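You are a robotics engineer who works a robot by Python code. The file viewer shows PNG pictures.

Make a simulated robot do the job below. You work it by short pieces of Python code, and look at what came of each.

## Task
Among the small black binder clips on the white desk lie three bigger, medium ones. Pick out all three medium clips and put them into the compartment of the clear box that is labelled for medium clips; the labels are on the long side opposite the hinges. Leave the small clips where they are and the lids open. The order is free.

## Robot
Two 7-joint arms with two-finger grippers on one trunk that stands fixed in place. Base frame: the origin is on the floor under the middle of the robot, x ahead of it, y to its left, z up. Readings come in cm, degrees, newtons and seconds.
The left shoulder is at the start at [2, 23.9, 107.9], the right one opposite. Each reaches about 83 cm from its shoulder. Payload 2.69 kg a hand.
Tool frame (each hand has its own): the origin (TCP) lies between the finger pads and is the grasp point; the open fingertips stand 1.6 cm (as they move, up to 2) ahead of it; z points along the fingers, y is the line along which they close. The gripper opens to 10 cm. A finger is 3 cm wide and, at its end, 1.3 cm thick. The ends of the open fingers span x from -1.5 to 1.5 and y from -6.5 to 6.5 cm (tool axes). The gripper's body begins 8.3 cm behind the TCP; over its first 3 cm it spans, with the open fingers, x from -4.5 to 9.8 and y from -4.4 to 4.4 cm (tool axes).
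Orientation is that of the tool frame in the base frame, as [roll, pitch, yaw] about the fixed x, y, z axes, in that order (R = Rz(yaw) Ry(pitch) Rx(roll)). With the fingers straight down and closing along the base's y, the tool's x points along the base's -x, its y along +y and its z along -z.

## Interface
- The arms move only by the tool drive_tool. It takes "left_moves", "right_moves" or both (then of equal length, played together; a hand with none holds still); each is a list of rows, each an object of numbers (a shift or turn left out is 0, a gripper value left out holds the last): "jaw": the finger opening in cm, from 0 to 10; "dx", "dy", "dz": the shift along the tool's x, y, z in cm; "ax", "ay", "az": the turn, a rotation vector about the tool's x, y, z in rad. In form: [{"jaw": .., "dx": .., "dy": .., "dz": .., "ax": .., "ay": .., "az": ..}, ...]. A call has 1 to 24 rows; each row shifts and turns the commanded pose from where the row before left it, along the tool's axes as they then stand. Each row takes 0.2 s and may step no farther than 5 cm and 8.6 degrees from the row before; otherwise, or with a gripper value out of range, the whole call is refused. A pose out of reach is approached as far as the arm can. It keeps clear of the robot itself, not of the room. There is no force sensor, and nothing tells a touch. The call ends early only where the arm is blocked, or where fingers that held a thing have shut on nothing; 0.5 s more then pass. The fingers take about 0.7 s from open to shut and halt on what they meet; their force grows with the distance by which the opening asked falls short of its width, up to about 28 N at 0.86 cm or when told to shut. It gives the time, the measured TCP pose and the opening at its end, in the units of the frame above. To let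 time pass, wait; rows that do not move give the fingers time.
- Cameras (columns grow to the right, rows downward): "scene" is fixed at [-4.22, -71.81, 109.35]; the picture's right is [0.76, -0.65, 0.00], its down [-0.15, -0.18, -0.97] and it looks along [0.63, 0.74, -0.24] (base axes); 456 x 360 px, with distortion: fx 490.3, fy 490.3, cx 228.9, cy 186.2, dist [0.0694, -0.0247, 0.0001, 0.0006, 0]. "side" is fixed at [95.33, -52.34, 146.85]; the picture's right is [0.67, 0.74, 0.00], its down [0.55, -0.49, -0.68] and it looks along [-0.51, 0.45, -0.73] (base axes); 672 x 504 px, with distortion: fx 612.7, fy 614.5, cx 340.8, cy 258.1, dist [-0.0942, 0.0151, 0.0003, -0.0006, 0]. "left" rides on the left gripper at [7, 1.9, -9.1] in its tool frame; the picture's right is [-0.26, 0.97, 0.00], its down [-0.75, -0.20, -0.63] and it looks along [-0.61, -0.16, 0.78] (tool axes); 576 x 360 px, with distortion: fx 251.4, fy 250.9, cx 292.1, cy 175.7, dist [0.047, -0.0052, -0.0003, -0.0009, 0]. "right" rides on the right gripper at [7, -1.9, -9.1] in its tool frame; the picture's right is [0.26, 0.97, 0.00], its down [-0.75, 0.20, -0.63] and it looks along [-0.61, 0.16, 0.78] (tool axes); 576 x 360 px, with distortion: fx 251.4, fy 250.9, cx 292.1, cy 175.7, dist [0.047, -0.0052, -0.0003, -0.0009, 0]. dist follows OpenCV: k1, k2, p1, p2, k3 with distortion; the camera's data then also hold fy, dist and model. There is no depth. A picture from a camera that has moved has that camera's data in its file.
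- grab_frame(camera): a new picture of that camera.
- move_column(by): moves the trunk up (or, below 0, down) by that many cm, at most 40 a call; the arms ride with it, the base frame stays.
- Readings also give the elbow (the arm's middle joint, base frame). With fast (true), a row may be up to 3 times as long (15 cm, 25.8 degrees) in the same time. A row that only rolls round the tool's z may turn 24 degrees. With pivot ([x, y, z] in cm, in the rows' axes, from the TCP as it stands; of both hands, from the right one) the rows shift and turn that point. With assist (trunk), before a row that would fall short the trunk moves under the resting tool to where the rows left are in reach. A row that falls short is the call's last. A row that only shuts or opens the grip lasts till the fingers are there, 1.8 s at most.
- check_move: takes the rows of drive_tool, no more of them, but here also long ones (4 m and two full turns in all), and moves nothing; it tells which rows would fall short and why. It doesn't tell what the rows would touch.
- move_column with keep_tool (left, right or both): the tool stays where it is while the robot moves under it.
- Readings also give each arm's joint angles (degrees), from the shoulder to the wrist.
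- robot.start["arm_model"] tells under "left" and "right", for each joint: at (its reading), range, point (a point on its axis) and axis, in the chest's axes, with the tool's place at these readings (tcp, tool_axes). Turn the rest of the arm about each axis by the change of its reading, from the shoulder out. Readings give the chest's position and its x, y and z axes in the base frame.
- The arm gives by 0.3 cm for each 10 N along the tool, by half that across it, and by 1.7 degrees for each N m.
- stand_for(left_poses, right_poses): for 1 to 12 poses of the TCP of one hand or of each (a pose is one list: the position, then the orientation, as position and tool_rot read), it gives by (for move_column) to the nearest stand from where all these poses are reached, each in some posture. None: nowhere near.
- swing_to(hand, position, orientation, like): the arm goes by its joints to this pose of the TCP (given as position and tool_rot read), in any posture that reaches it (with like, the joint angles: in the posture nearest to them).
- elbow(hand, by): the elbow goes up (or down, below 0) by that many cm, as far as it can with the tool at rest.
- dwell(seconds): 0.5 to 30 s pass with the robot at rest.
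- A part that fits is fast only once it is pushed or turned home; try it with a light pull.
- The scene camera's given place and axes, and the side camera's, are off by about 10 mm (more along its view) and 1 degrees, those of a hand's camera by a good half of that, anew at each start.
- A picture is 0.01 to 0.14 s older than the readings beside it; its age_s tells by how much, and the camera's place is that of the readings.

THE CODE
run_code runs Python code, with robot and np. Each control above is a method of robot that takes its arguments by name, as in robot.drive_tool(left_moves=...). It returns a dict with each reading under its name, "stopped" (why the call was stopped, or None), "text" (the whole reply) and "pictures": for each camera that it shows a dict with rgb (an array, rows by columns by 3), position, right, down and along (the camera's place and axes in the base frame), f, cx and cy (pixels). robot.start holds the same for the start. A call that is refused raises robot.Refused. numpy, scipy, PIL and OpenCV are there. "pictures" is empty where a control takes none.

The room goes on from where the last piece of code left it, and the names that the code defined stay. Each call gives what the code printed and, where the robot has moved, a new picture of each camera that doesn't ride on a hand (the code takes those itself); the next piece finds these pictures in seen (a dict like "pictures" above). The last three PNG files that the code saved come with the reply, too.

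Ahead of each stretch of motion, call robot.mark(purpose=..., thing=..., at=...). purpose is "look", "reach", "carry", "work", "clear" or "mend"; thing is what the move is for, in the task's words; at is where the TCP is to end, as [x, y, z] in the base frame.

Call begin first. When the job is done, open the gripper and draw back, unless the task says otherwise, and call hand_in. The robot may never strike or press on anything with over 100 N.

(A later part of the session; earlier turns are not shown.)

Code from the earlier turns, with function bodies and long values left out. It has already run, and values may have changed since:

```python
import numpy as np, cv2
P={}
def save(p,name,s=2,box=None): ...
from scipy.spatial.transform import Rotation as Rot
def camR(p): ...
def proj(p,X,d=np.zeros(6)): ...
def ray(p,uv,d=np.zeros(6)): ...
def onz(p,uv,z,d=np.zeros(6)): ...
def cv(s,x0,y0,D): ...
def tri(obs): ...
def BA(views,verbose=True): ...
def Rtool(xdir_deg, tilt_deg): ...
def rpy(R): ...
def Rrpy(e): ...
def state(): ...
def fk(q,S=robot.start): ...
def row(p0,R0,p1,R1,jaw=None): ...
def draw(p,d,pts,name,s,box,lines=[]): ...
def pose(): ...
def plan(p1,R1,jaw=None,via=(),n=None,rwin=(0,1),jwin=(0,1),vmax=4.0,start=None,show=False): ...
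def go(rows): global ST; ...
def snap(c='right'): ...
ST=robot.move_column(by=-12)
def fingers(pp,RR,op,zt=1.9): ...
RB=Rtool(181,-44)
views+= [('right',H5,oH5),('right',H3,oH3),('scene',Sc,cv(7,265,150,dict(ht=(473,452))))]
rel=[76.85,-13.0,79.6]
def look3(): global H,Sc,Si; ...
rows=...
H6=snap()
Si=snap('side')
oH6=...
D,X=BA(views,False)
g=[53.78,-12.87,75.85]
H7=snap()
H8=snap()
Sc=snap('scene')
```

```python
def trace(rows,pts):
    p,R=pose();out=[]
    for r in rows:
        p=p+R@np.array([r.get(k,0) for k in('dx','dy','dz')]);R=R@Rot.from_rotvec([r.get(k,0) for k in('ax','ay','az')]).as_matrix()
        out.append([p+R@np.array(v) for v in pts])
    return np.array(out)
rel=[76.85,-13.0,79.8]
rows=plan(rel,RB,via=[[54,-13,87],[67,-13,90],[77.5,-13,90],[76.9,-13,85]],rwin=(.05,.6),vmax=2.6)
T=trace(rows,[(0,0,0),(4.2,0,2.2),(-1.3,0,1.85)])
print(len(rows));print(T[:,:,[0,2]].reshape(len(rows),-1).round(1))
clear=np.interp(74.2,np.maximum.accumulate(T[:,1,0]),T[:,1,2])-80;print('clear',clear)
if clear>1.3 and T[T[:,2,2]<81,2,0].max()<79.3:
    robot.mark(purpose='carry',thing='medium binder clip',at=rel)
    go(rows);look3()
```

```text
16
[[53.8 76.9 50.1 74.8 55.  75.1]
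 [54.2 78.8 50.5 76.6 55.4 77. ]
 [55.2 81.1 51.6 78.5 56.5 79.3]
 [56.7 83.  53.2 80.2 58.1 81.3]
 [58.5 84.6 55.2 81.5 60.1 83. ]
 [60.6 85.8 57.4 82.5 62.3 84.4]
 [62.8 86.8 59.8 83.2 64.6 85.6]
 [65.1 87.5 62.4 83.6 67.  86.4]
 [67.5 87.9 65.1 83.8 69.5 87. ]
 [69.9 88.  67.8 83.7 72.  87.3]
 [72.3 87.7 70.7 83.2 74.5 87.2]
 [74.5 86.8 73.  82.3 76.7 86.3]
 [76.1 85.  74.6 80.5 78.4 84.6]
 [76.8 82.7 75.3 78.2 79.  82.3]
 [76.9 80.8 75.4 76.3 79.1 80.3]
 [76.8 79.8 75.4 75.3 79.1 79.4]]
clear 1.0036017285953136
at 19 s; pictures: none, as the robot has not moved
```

```python
rows=plan(rel,RB,via=[[54,-13,87],[68,-13,89],[78.2,-13,91],[76.9,-13,89]],rwin=(.05,.6),vmax=2.6)
T=trace(rows,[(0,0,0),(4.2,0,2.2),(-1.3,0,1.85)])
print(len(rows));print(T[:,:,[0,2]].reshape(len(rows),-1).round(1))
clear=np.interp(74.2,np.maximum.accumulate(T[:,1,0]),T[:,1,2])-80;print('clear',clear)
if clear>1.5 and T[T[:,2,2]<81,2,0].max()<79.3:
    robot.mark(purpose='carry',thing='medium binder clip',at=rel)
    go(rows);look3()
```

```text
16
[[53.8 77.  50.1 74.8 55.  75.1]
 [54.3 79.  50.6 76.7 55.5 77.1]
 [55.4 81.2 51.9 78.7 56.8 79.5]
 [57.1 83.1 53.7 80.3 58.6 81.5]
 [59.1 84.7 55.8 81.5 60.7 83.2]
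 [61.3 85.9 58.2 82.5 63.1 84.6]
 [63.6 86.9 60.8 83.3 65.5 85.7]
 [66.1 87.7 63.4 83.9 68.  86.7]
 [68.5 88.3 66.2 84.2 70.6 87.5]
 [71.  88.7 69.1 84.4 73.2 88. ]
 [73.5 88.7 72.  84.2 75.7 88.2]
 [75.8 87.7 74.3 83.2 78.  87.2]
 [76.8 85.4 75.3 80.9 79.  84.9]
 [76.9 82.8 75.4 78.3 79.1 82.4]
 [76.9 80.8 75.4 76.3 79.1 80.4]
 [76.8 79.8 75.4 75.3 79.1 79.4]]
clear 3.207569342505593
{'stopped': None, 'time': 22.8, 'right_position': [76.71, -13.08, 79.68], 'right_tool_rot': [180.0, 44.3, -179.1], 'right_opening': 2.56, 'right_joint angles': [111.0, -12.0, -2.7, 44.0, -4.7, -22.2, 15.8], 'right_elbow': [32.71, -17.46, 104.62], 'chest position': [1.67, -0.02, 95.97]}
at 23 s; pictures: scene, side, a.png, b.png, c.png
```

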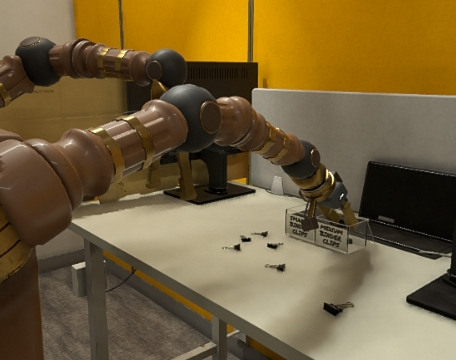

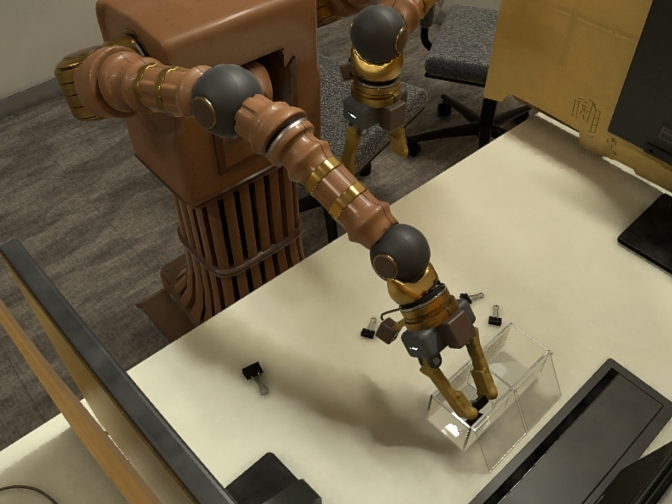

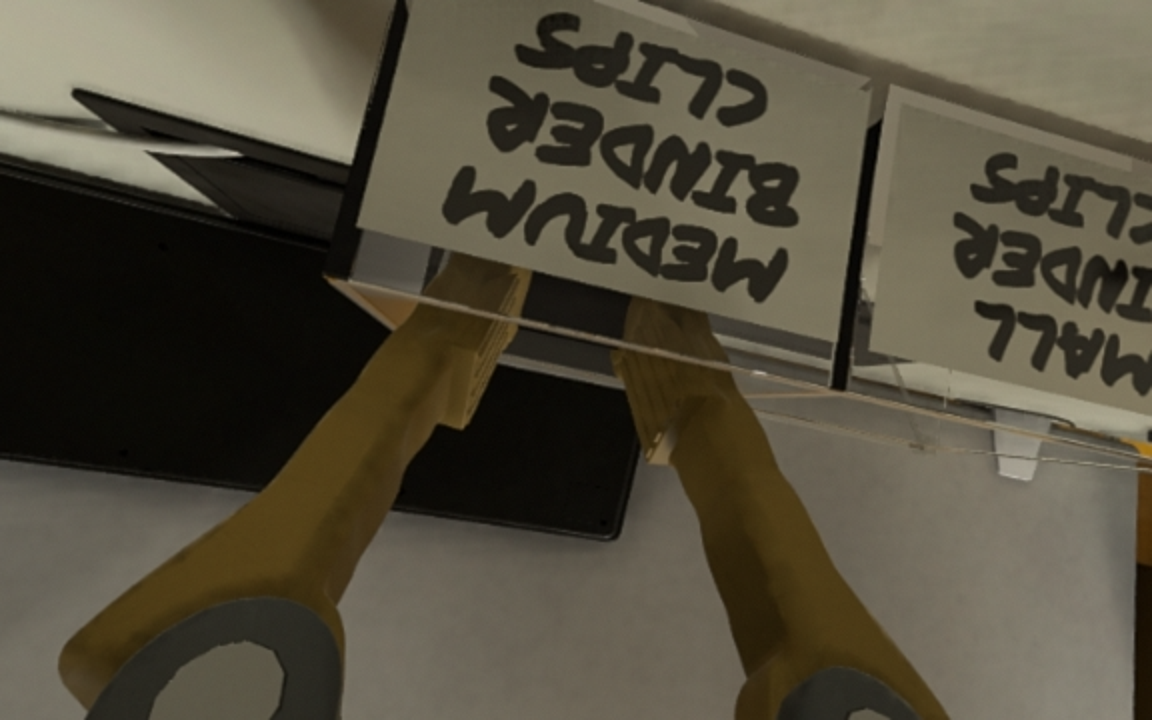

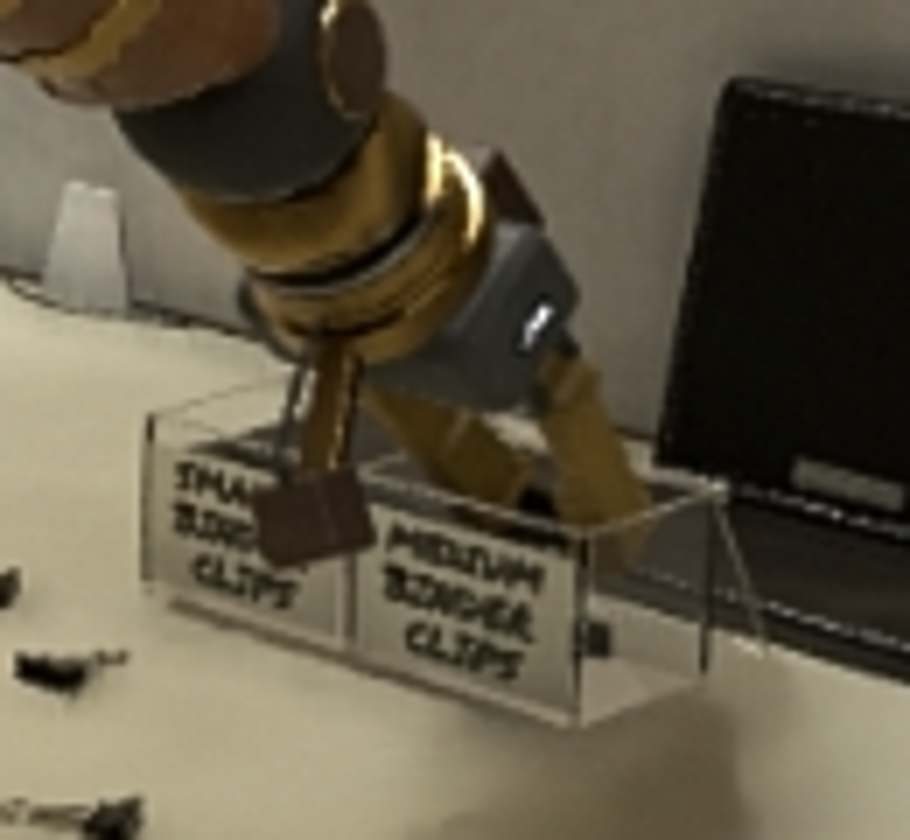

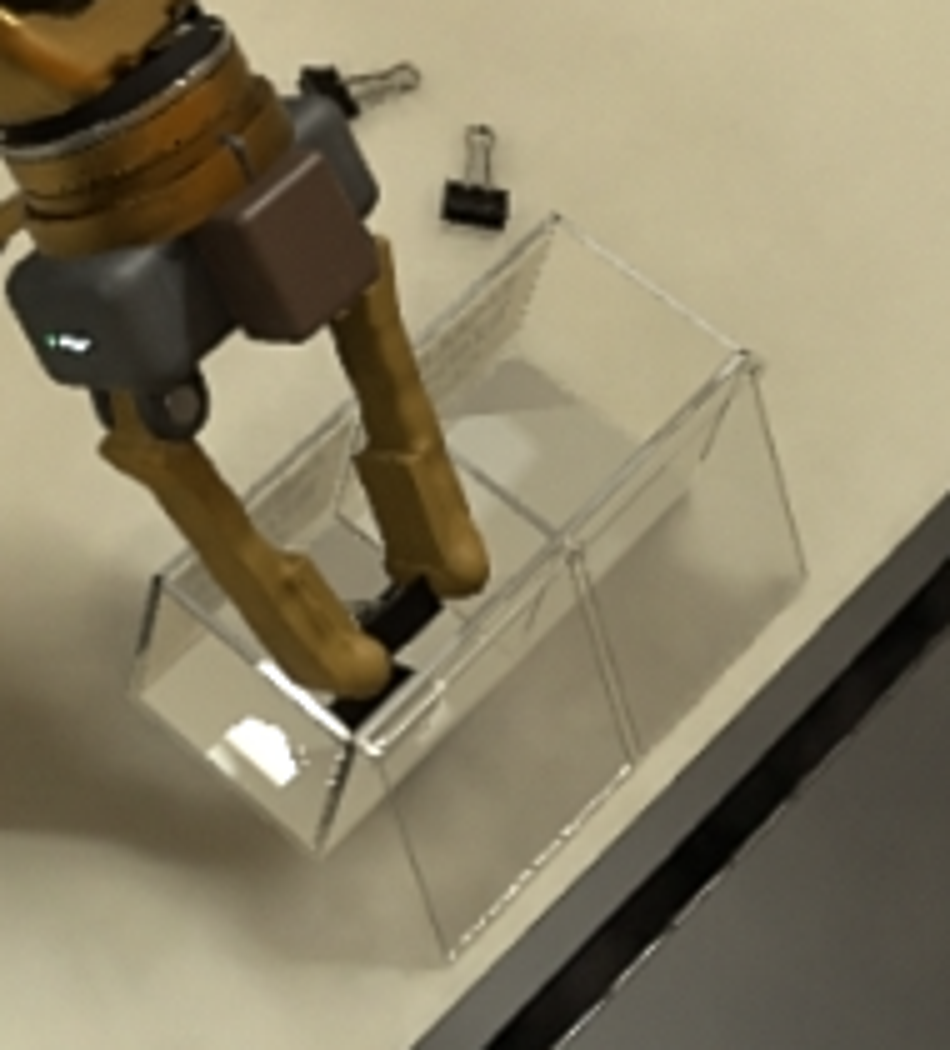

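```python
robot.mark(purpose='clear',thing='medium binder clip',at=rel)
go([dict(jaw=3.5),dict()])
robot.mark(purpose='reach',thing='medium binder clip',at=[52.35,-30.15,75.9])
rows=plan([52.6,-30.15,80.0],Rtool(170.4,5),via=[[76,-13,87],[70,-13,90],[52.8,-30,89]],rwin=(.2,.95),jaw=4.4,jwin=(.4,1),vmax=3.5,show=True)
go(rows)
H9=snap();Si=snap('side')
save(H9,'a.png',5,(200,50,400,250));save(Si,'c.png',5,(400,280,590,490))
```

```text
{'stopped': None, 'time': 24.0, 'right_position': [76.65, -13.06, 79.68], 'right_tool_rot': [-179.9, 44.1, -179.0], 'right_opening': 3.42, 'right_joint angles': [110.9, -12.0, -2.8, 43.8, -4.7, -22.5, 15.8], 'right_elbow': [32.71, -17.46, 104.62], 'chest position': [1.67, -0.02, 95.97]}
[ 76.5 -13.1  81. ] [-180.   44. -179.] None cam [ 63.7 -15.2  80.1]
[ 75.5 -13.2  83.4] [-180.   44. -179.] None cam [ 62.8 -15.3  82.5]
[ 73.4 -14.   85.6] [180.  40. 180.] None cam [ 60.6 -15.9  85.7]
[ 70.8 -15.4  86.9] [179.  33. 178.] None cam [ 58.  -17.1  88.5]
[ 68.2 -17.2  87.6] [179.  28. 177.] 4.4 cam [ 55.6 -18.6  90.3]
[ 65.5 -19.1  87.8] [179.  23. 176.] 4.4 cam [ 53.2 -20.3  91.6]
[ 62.9 -21.1  87.6] [179.  18. 175.] 4.4 cam [ 50.9 -22.1  92.5]
[ 60.4 -23.1  87.2] [179.  14. 174.] 4.4 cam [ 48.8 -24.   92.9]
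[ 58.  -25.2  86.4] [179.   9. 173.] 4.4 cam [ 46.9 -25.9  93.1]
[ 55.8 -27.2  85.3] [179.   4. 172.] 4.4 cam [ 45.2 -27.8  92.8]
[ 53.8 -29.   83.4] [180.  -1. 171.] 4.4 cam [ 44.  -29.5  91.9]
[ 52.8 -30.   81.3] [-180.   -5.  170.] 4.4 cam [ 43.5 -30.4  90.4]
[ 52.6 -30.2  80. ] [-180.   -5.  170.] 4.4 cam [ 43.4 -30.5  89.1]
{'stopped': None, 'time': 27.2, 'right_position': [52.71, -30.09, 79.89], 'right_tool_rot': [179.7, -4.7, 170.6], 'right_opening': 4.37, 'right_joint angles': [134.6, 7.4, -2.7, 80.1, -3.3, -57.9, 4.2], 'right_elbow': [26.89, -28.37, 116.1], 'chest position': [1.66, -0.03, 95.97]}
at 27 s; pictures: scene, side, a.png, c.png
```

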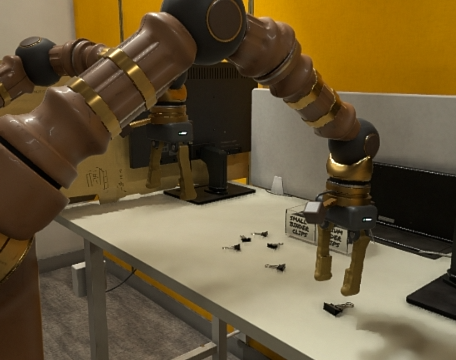

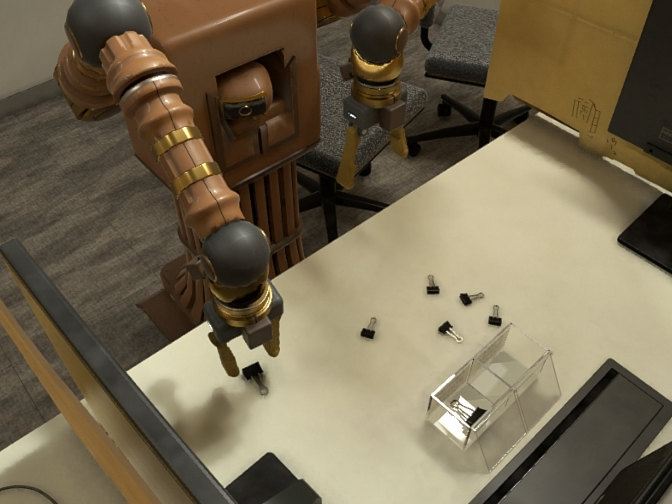

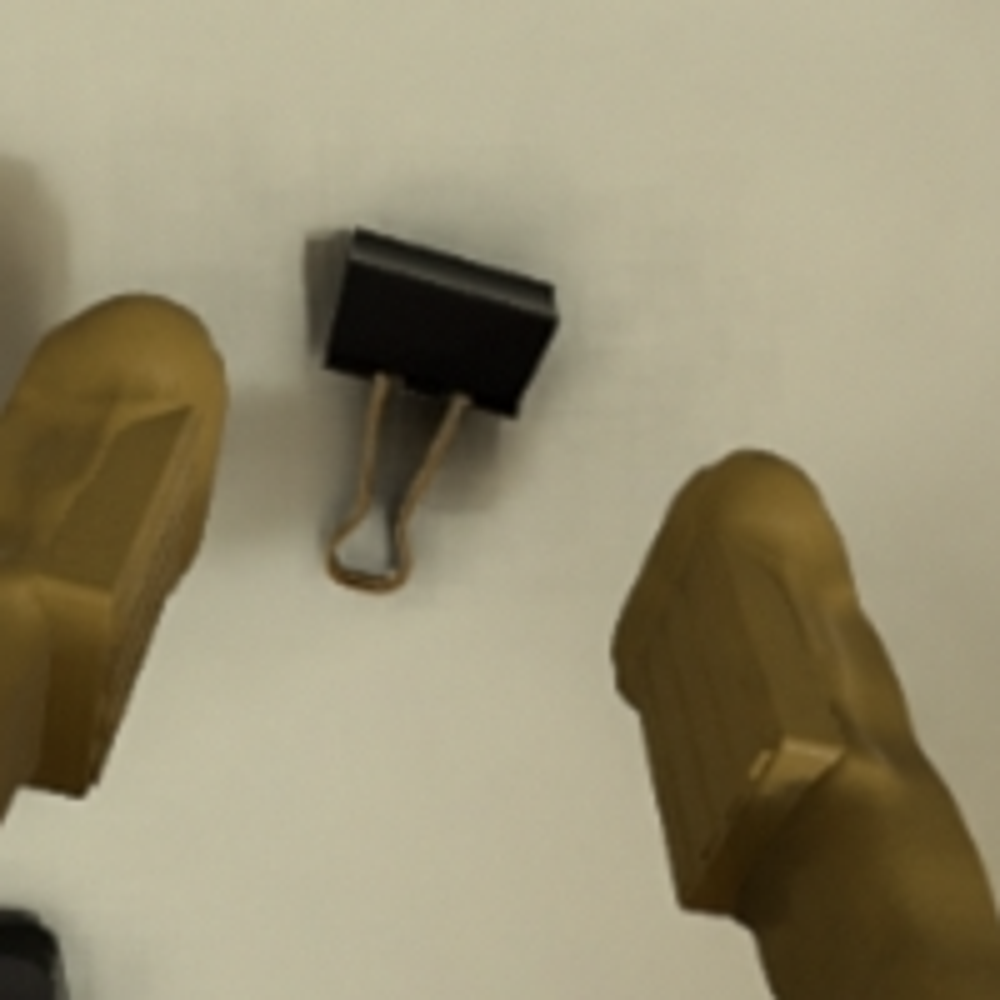

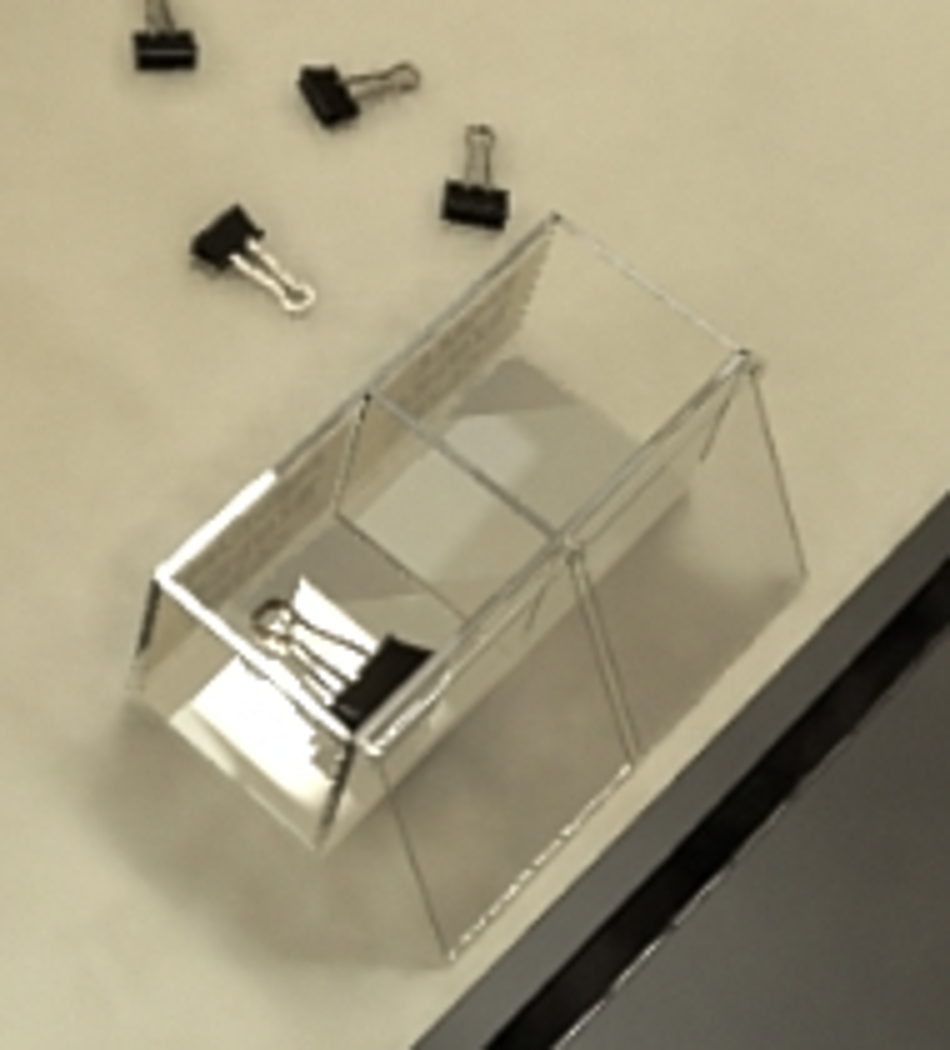

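```python
oH9=cv(5,200,50,dict(Bbb2=(356,227),Bbb1=(554,285),Bm2=(324,366),Bm1=(516,418),Bl=(368,558)))
views.append(('right',H9,oH9))
views.append(('right',H7,cv(4,160,20,dict(Cb1=(413,566),Cb2=(610,610),Cm1=(444,428),Cm2=(647,486),Cl=(617,228),s1l=(467,705),s1m1=(334,628),s1m2=(315,738)))))
D,X=BA(views,False)
print(D['right'])
for k in ['Ab1','Ab2','Am1','Am2','Al','Cb1','Cb2','Cm1','Cm2','Cl','Bbb1','Bbb2','Bm1','Bm2','Bl']: print(k,X[k].round(2))
```

```text
[ 0.09544081  0.37347757  0.07347224  0.00316301  0.00931452 -0.00838256]
Ab1 [ 41.27 -30.57  75.56]
Ab2 [ 43.78 -30.88  75.54]
Am1 [ 41.42 -29.16  74.78]
Am2 [ 43.93 -29.38  74.88]
Al [ 42.93 -26.59  74.63]
Cb1 [ 54.81 -13.71  75.48]
Cb2 [ 53.64 -11.48  75.44]
Cm1 [ 53.56 -14.38  74.56]
Cm2 [ 52.25 -12.29  75.04]
Cl [ 50.53 -14.65  74.68]
Bbb1 [ 51.56 -28.82  74.57]
Bbb2 [ 51.11 -31.31  74.58]
Bm1 [ 53.11 -29.11  75.08]
Bm2 [ 52.62 -31.55  75.16]
Bl [ 55.6  -30.84  74.65]
at 27 s; pictures: none, as the robot has not moved
```

```python
g=[52.25,-30.2,75.95]
robot.mark(purpose='reach',thing='medium binder clip',at=g)
go(plan(g,Rtool(170.0,5),vmax=2))
H10=snap()
if abs(ST['right_position'][2]-75.95)<.15:
    go([dict(jaw=1.6)])
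H11=snap();Sc=snap('scene')
save(H10,'a.png',4,(160,60,420,300));save(H11,'b.png',4,(160,60,420,300));save(Sc,'c.png',10,(290,260,380,335))
```

```text
{'stopped': None, 'time': 28.6, 'right_position': [52.39, -30.17, 76.08], 'right_tool_rot': [-179.9, -5.0, 170.0], 'right_opening': 4.32, 'right_joint angles': [131.0, 7.4, -2.8, 81.7, -3.2, -53.0, 4.6], 'right_elbow': [28.26, -28.16, 114.63], 'chest position': [1.64, -0.02, 95.97]}
{'stopped': None, 'time': 29.4, 'right_position': [52.24, -30.21, 76.01], 'right_tool_rot': [-179.9, -5.0, 170.0], 'right_opening': 2.56, 'right_joint angles': [130.9, 7.5, -2.7, 81.6, -3.2, -53.0, 4.5], 'right_elbow': [28.26, -28.22, 114.59], 'chest position': [1.66, -0.02, 95.97]}
at 29 s; pictures: scene, side, a.png, b.png, c.png
```

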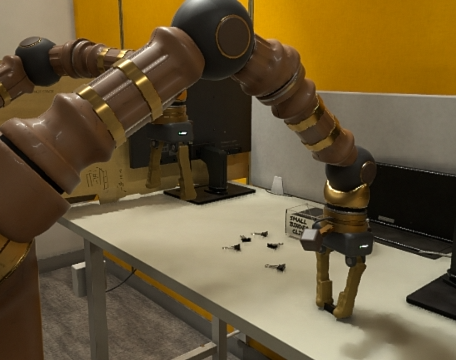

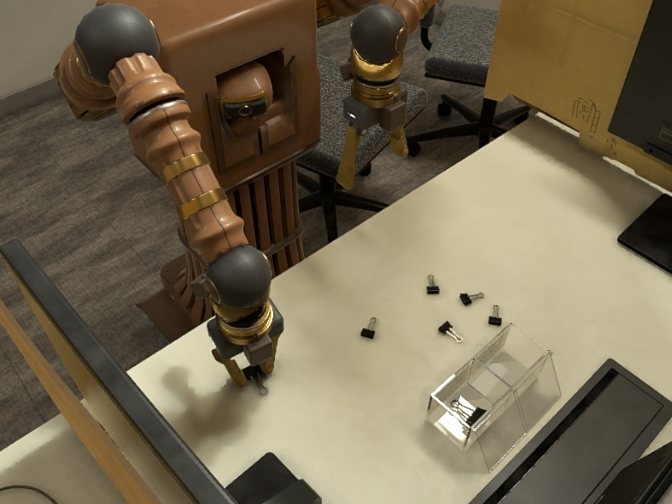

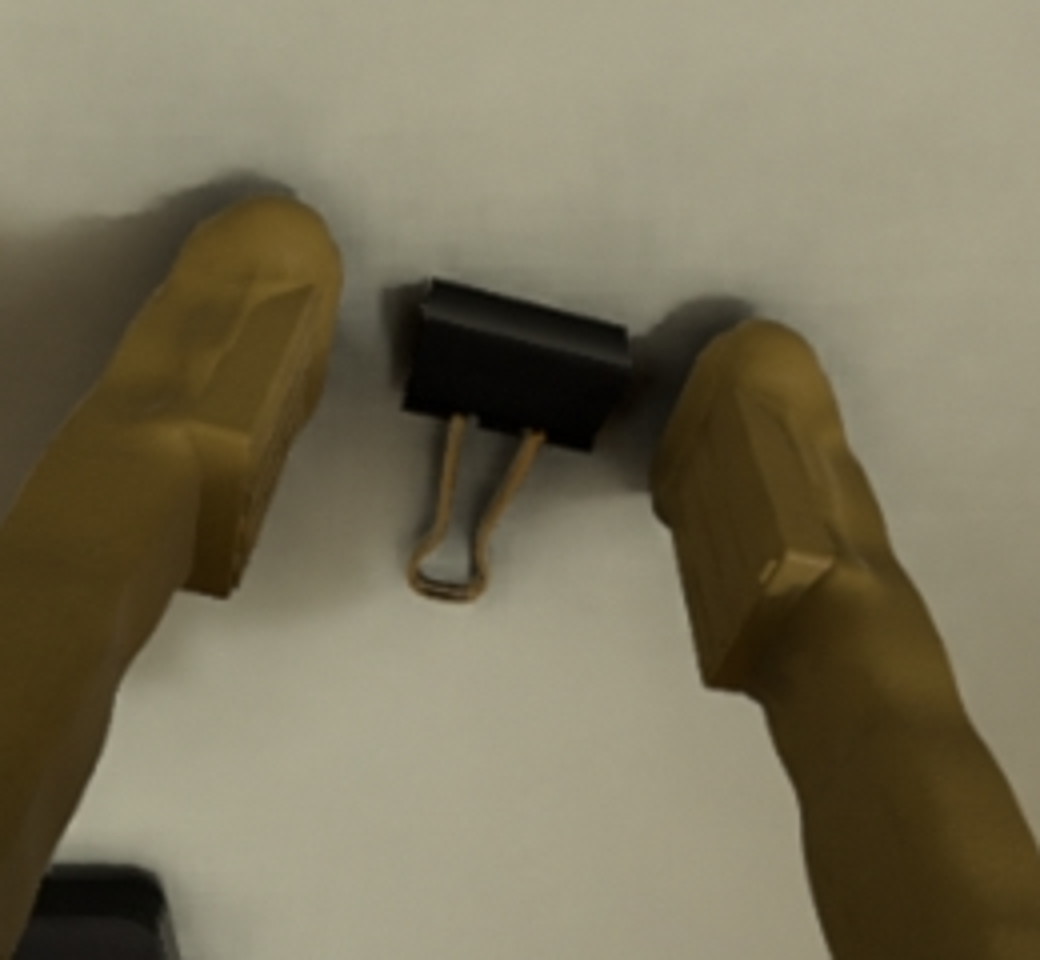

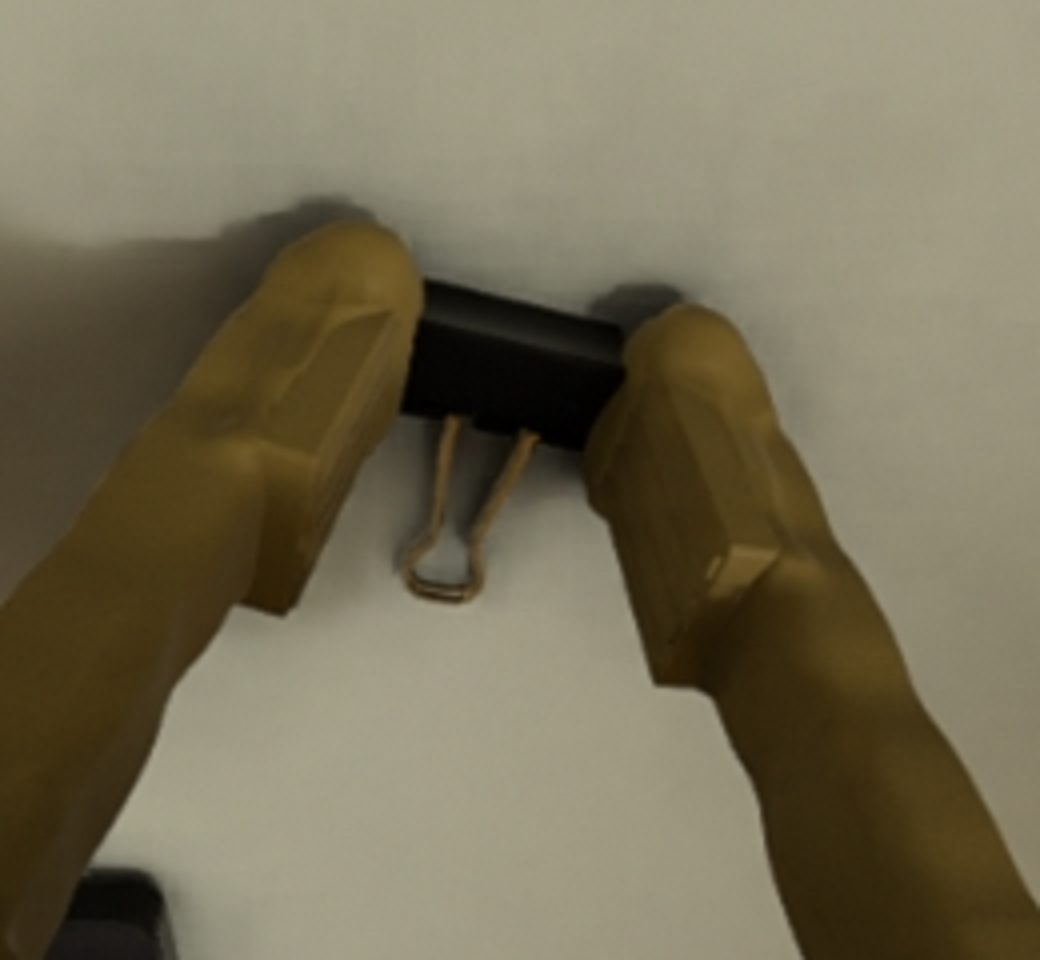

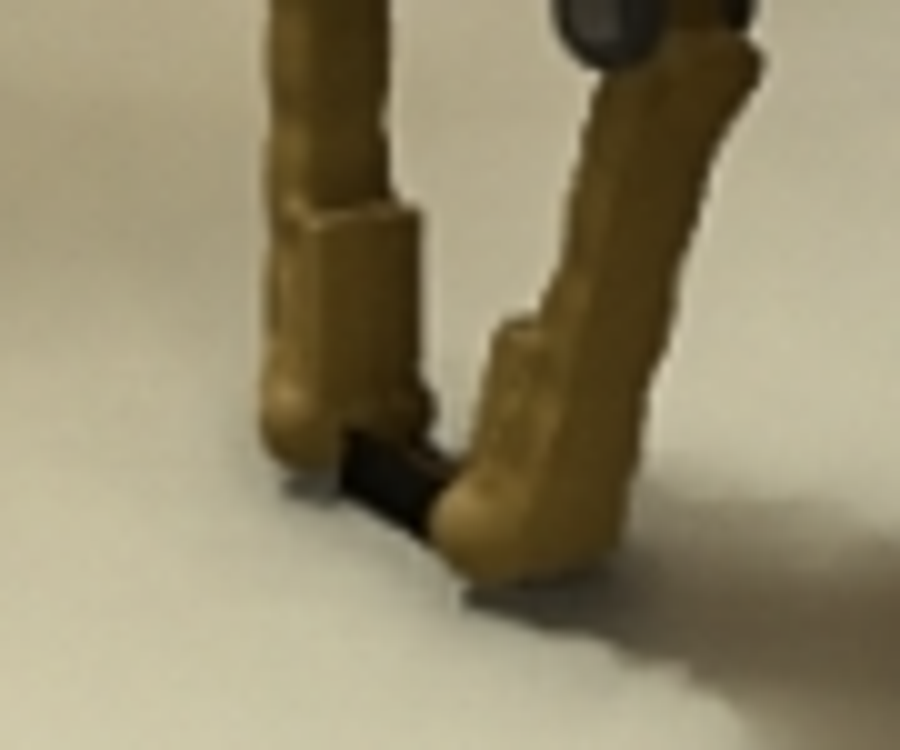

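```python
rel=[76.0,-13.0,80.5]
rows=plan(rel,RB,via=[[52.4,-30,86],[66,-17,87],[76,-13,88],[76,-13,86]],rwin=(.05,.7),vmax=2.6)
T=trace(rows,[(0,0,0),(1.5,0,2.0),(-4.2,0,1.7)])
print(len(rows));print(T.reshape(len(rows),-1).round(1))
clear=np.interp(74.2,np.maximum.accumulate(T[:,1,0]),T[:,1,2])-80;print('clear',clear)
if clear>1.5:
    robot.mark(purpose='carry',thing='medium binder clip',at=rel)
    go(rows);look3()
```

```text
17
[[ 52.3 -30.1  77.   50.7 -29.9  75.1  56.3 -30.8  74.9]
 [ 52.8 -29.7  78.8  51.2 -29.4  76.9  56.8 -30.4  76.8]
 [ 53.9 -28.7  80.7  52.4 -28.4  78.7  58.1 -29.3  79. ]
 [ 55.4 -27.4  82.2  54.  -27.2  80.1  59.6 -28.   80.8]
 [ 57.  -26.   83.4  55.8 -25.8  81.2  61.4 -26.5  82.2]
 [ 58.8 -24.5  84.2  57.7 -24.4  82.   63.2 -25.   83.4]
 [ 60.6 -23.1  85.   59.7 -22.9  82.7  65.1 -23.5  84.3]
 [ 62.5 -21.6  85.5  61.7 -21.5  83.2  67.  -22.   85.2]
 [ 64.5 -20.2  86.   63.8 -20.1  83.5  69.  -20.5  85.9]
 [ 66.5 -18.8  86.3  66.  -18.7  83.8  71.  -19.   86.5]
 [ 68.5 -17.4  86.5  68.2 -17.4  84.   73.  -17.6  87. ]
 [ 70.6 -16.1  86.5  70.4 -16.   84.   75.  -16.2  87.4]
 [ 72.6 -14.8  86.2  72.7 -14.8  83.7  77.  -14.8  87.6]
 [ 74.6 -13.7  85.4  74.9 -13.7  82.9  78.8 -13.6  87.1]
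 [ 75.8 -13.1  83.4  76.1 -13.1  81.   80.  -13.   85.1]
 [ 76.  -13.   81.5  76.3 -13.   79.   80.2 -12.9  83.2]
 [ 76.  -13.   80.5  76.3 -13.   78.   80.2 -12.9  82.2]]
clear 3.1939185270003208
{'stopped': None, 'time': 33.4, 'right_position': [76.2, -13.16, 80.32], 'right_tool_rot': [-179.7, 43.7, -178.9], 'right_opening': 2.56, 'right_joint angles': [113.1, -12.2, -2.6, 46.7, -3.9, -22.1, 15.1], 'right_elbow': [32.29, -17.11, 105.67], 'chest position': [1.68, -0.02, 95.97]}
at 33 s; pictures: scene, side, a.png, b.png, c.png
```

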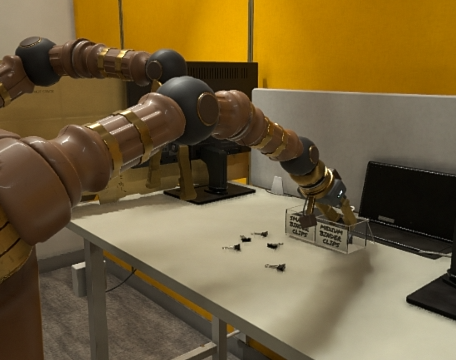

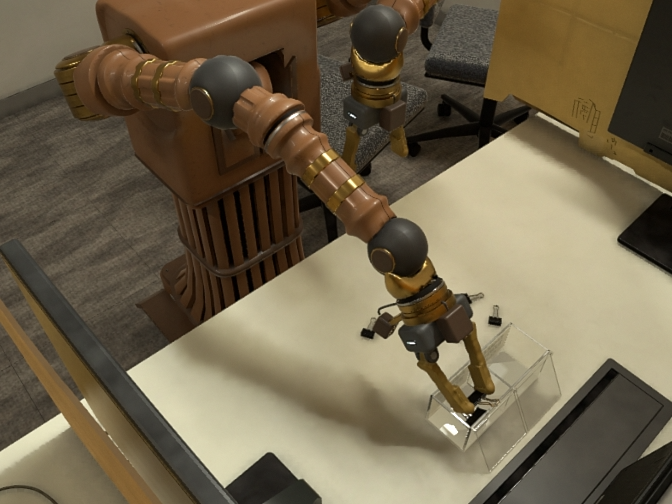

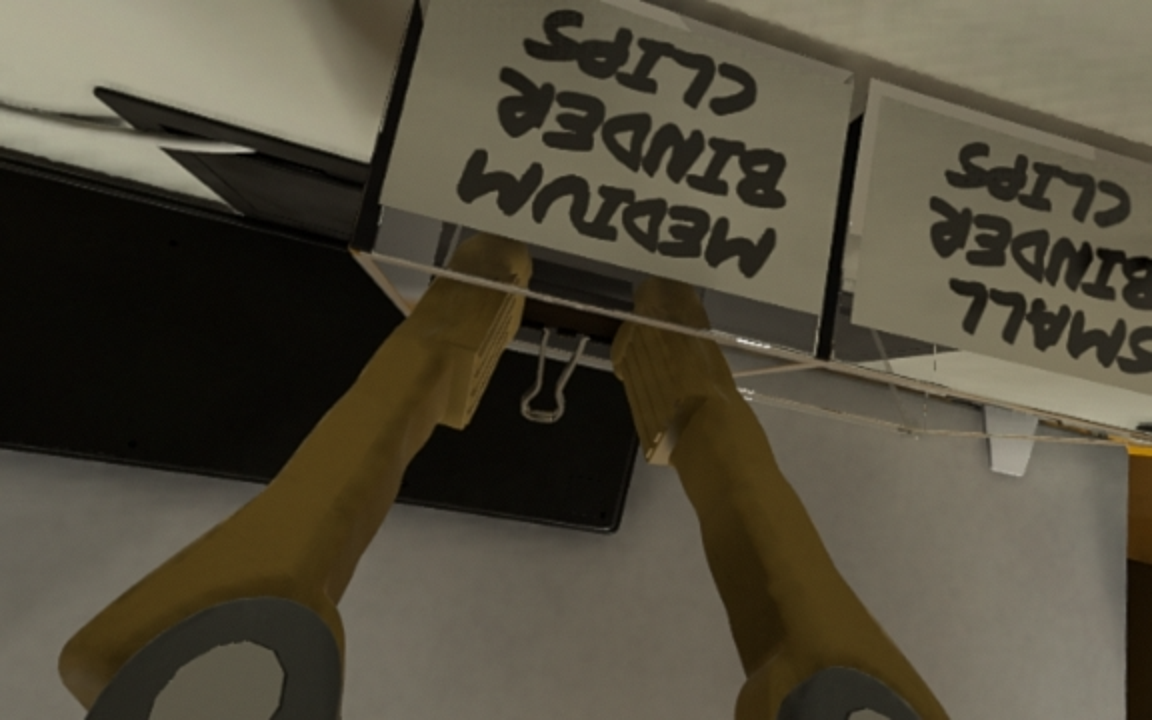

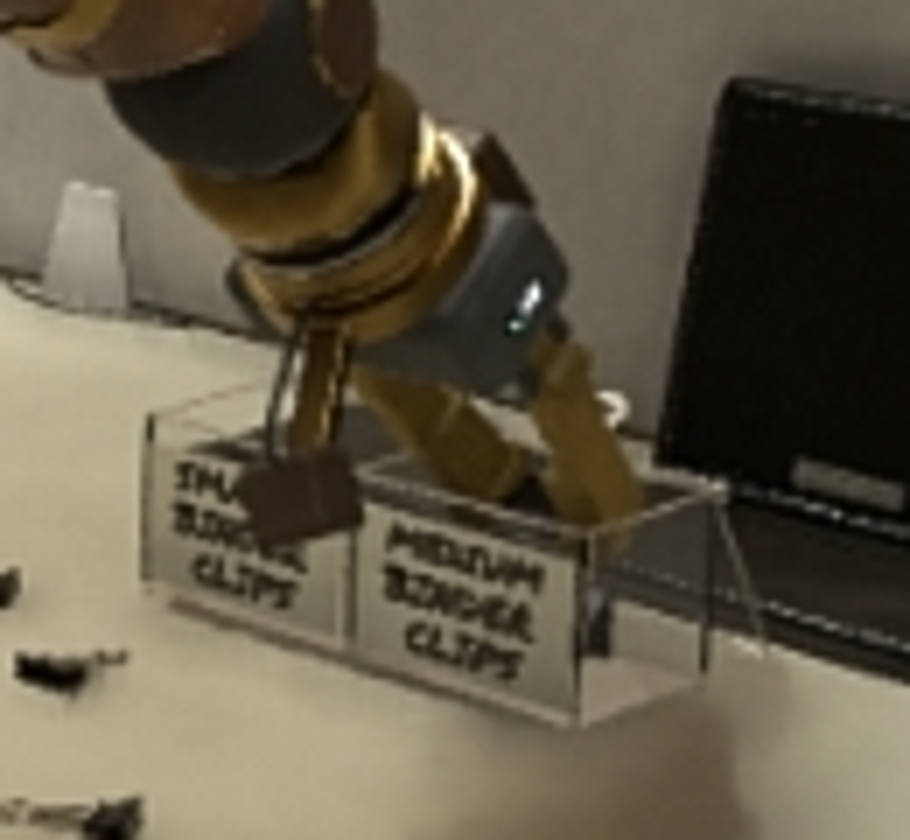

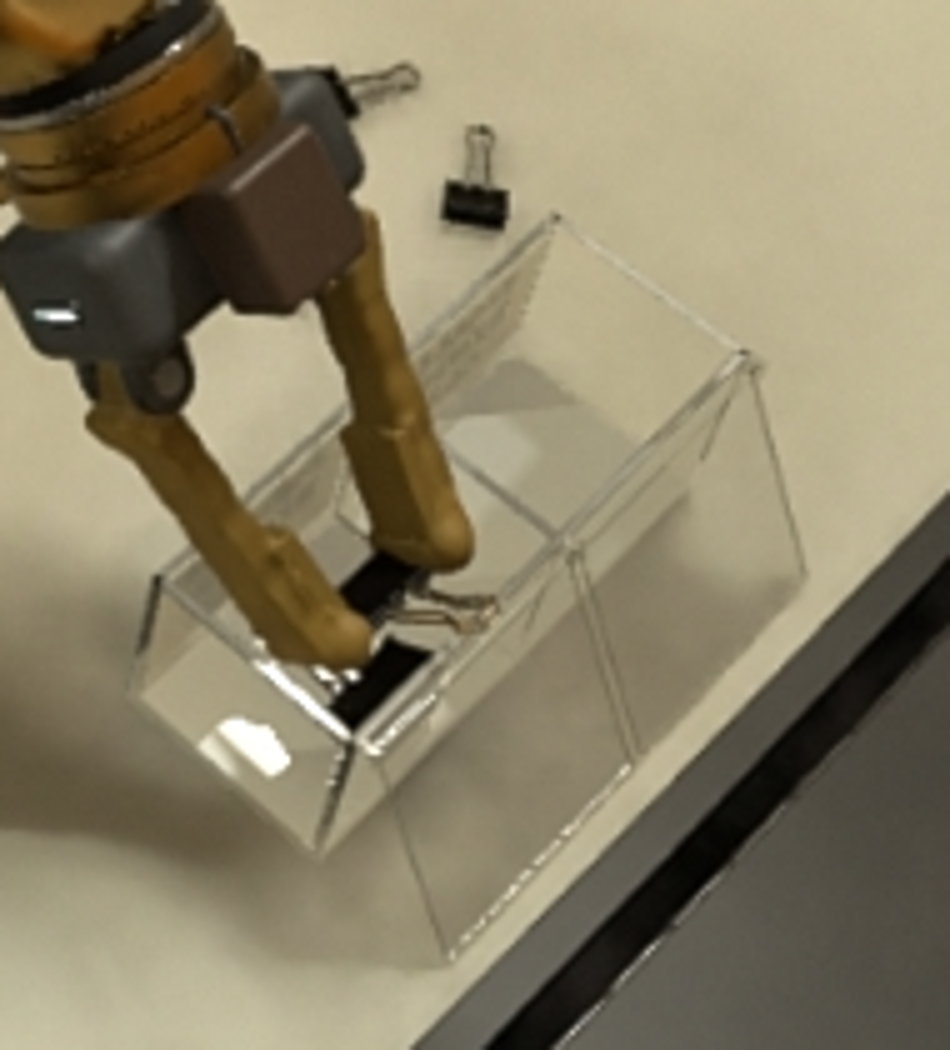

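```python
robot.mark(purpose='clear',thing='medium binder clip',at=rel)
go([dict(jaw=3.6),dict()])
look3()
```

```text
{'stopped': None, 'time': 34.1, 'right_position': [76.2, -13.13, 80.3], 'right_tool_rot': [-179.8, 43.6, -178.9], 'right_opening': 3.64, 'right_joint angles': [112.9, -12.3, -2.7, 46.5, -3.9, -22.3, 15.2], 'right_elbow': [32.0, -17.23, 105.45], 'chest position': [1.67, -0.02, 95.97]}
at 34 s; pictures: scene, side, a.png, b.png, c.png
```

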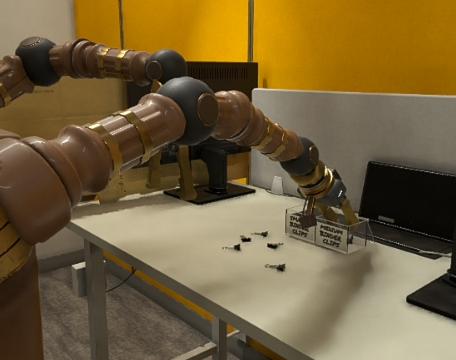

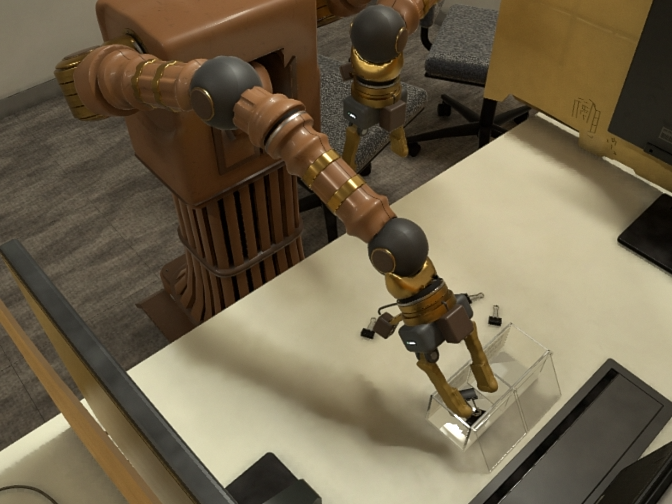

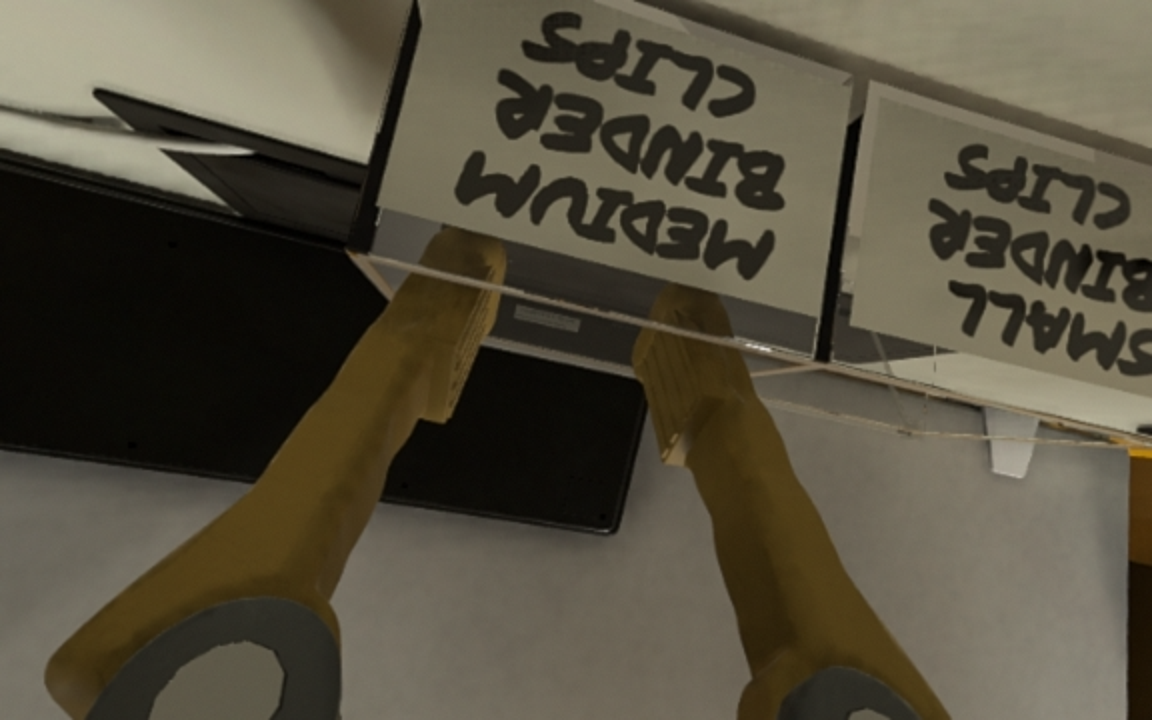

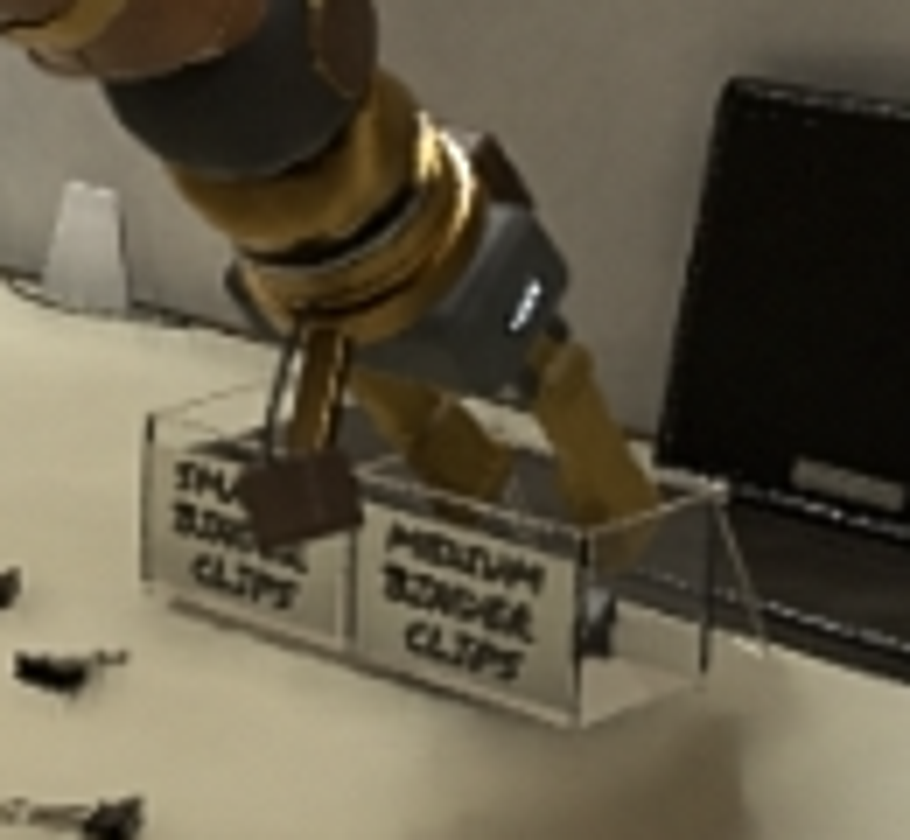

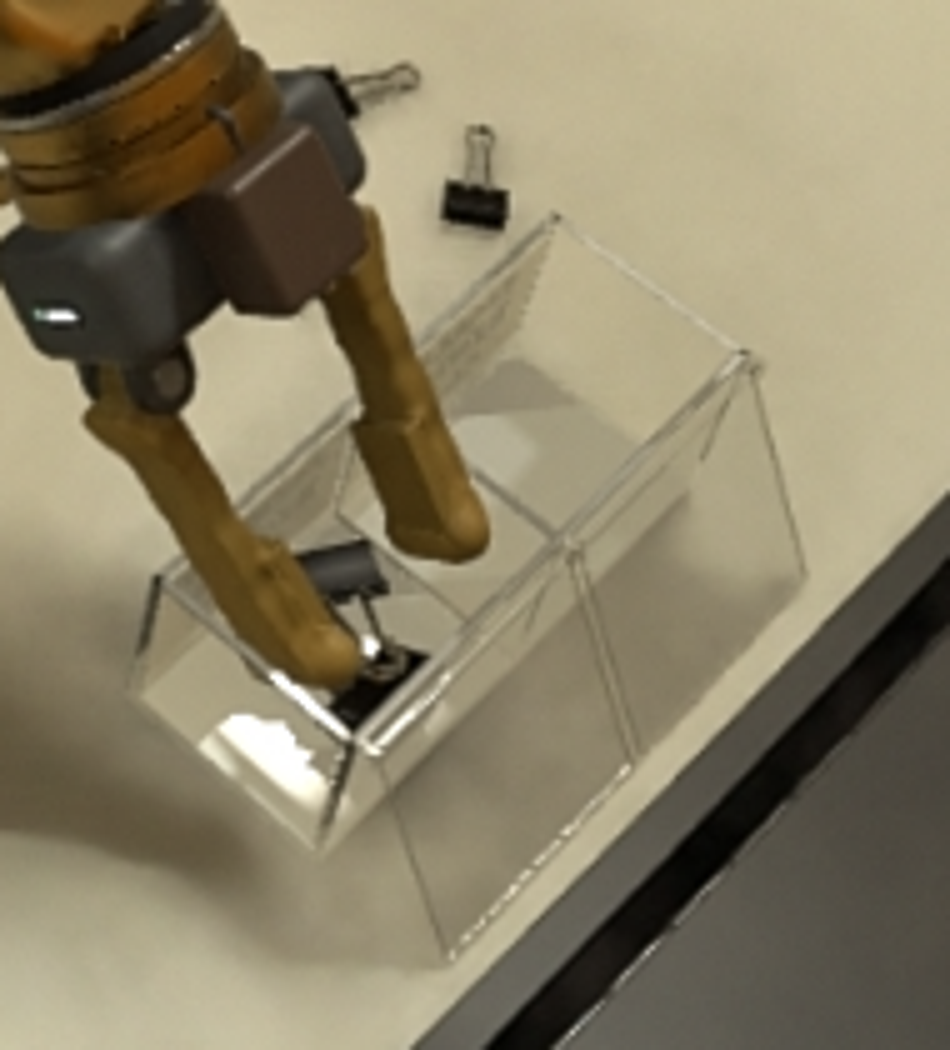

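```python
end=[60,-20,95]
robot.mark(purpose='clear',thing='clear box',at=end)
go(plan(end,Rtool(181,-30),via=[[75.5,-13,90]],rwin=(.3,1),jaw=10,jwin=(.5,1),vmax=3.5))
look3()
save(Si,'c.png',5,(340,250,590,490))
d=np.abs(np.array(Si['rgb']).astype(int)-np.array(P['side']['rgb']).astype(int)).clip(0,85)*3
save({'rgb':d},'b.png',2)
```

```text
{'stopped': None, 'time': 36.6, 'right_position': [59.73, -19.96, 95.02], 'right_tool_rot': [180.0, 30.2, -179.3], 'right_opening': 9.98, 'right_joint angles': [152.8, -1.6, 4.9, 87.4, -5.0, -34.4, 7.3], 'right_elbow': [19.36, -22.67, 123.34], 'chest position': [1.66, -0.03, 95.94]}
at 37 s; pictures: scene, side, a.png, c.png, b.png
```

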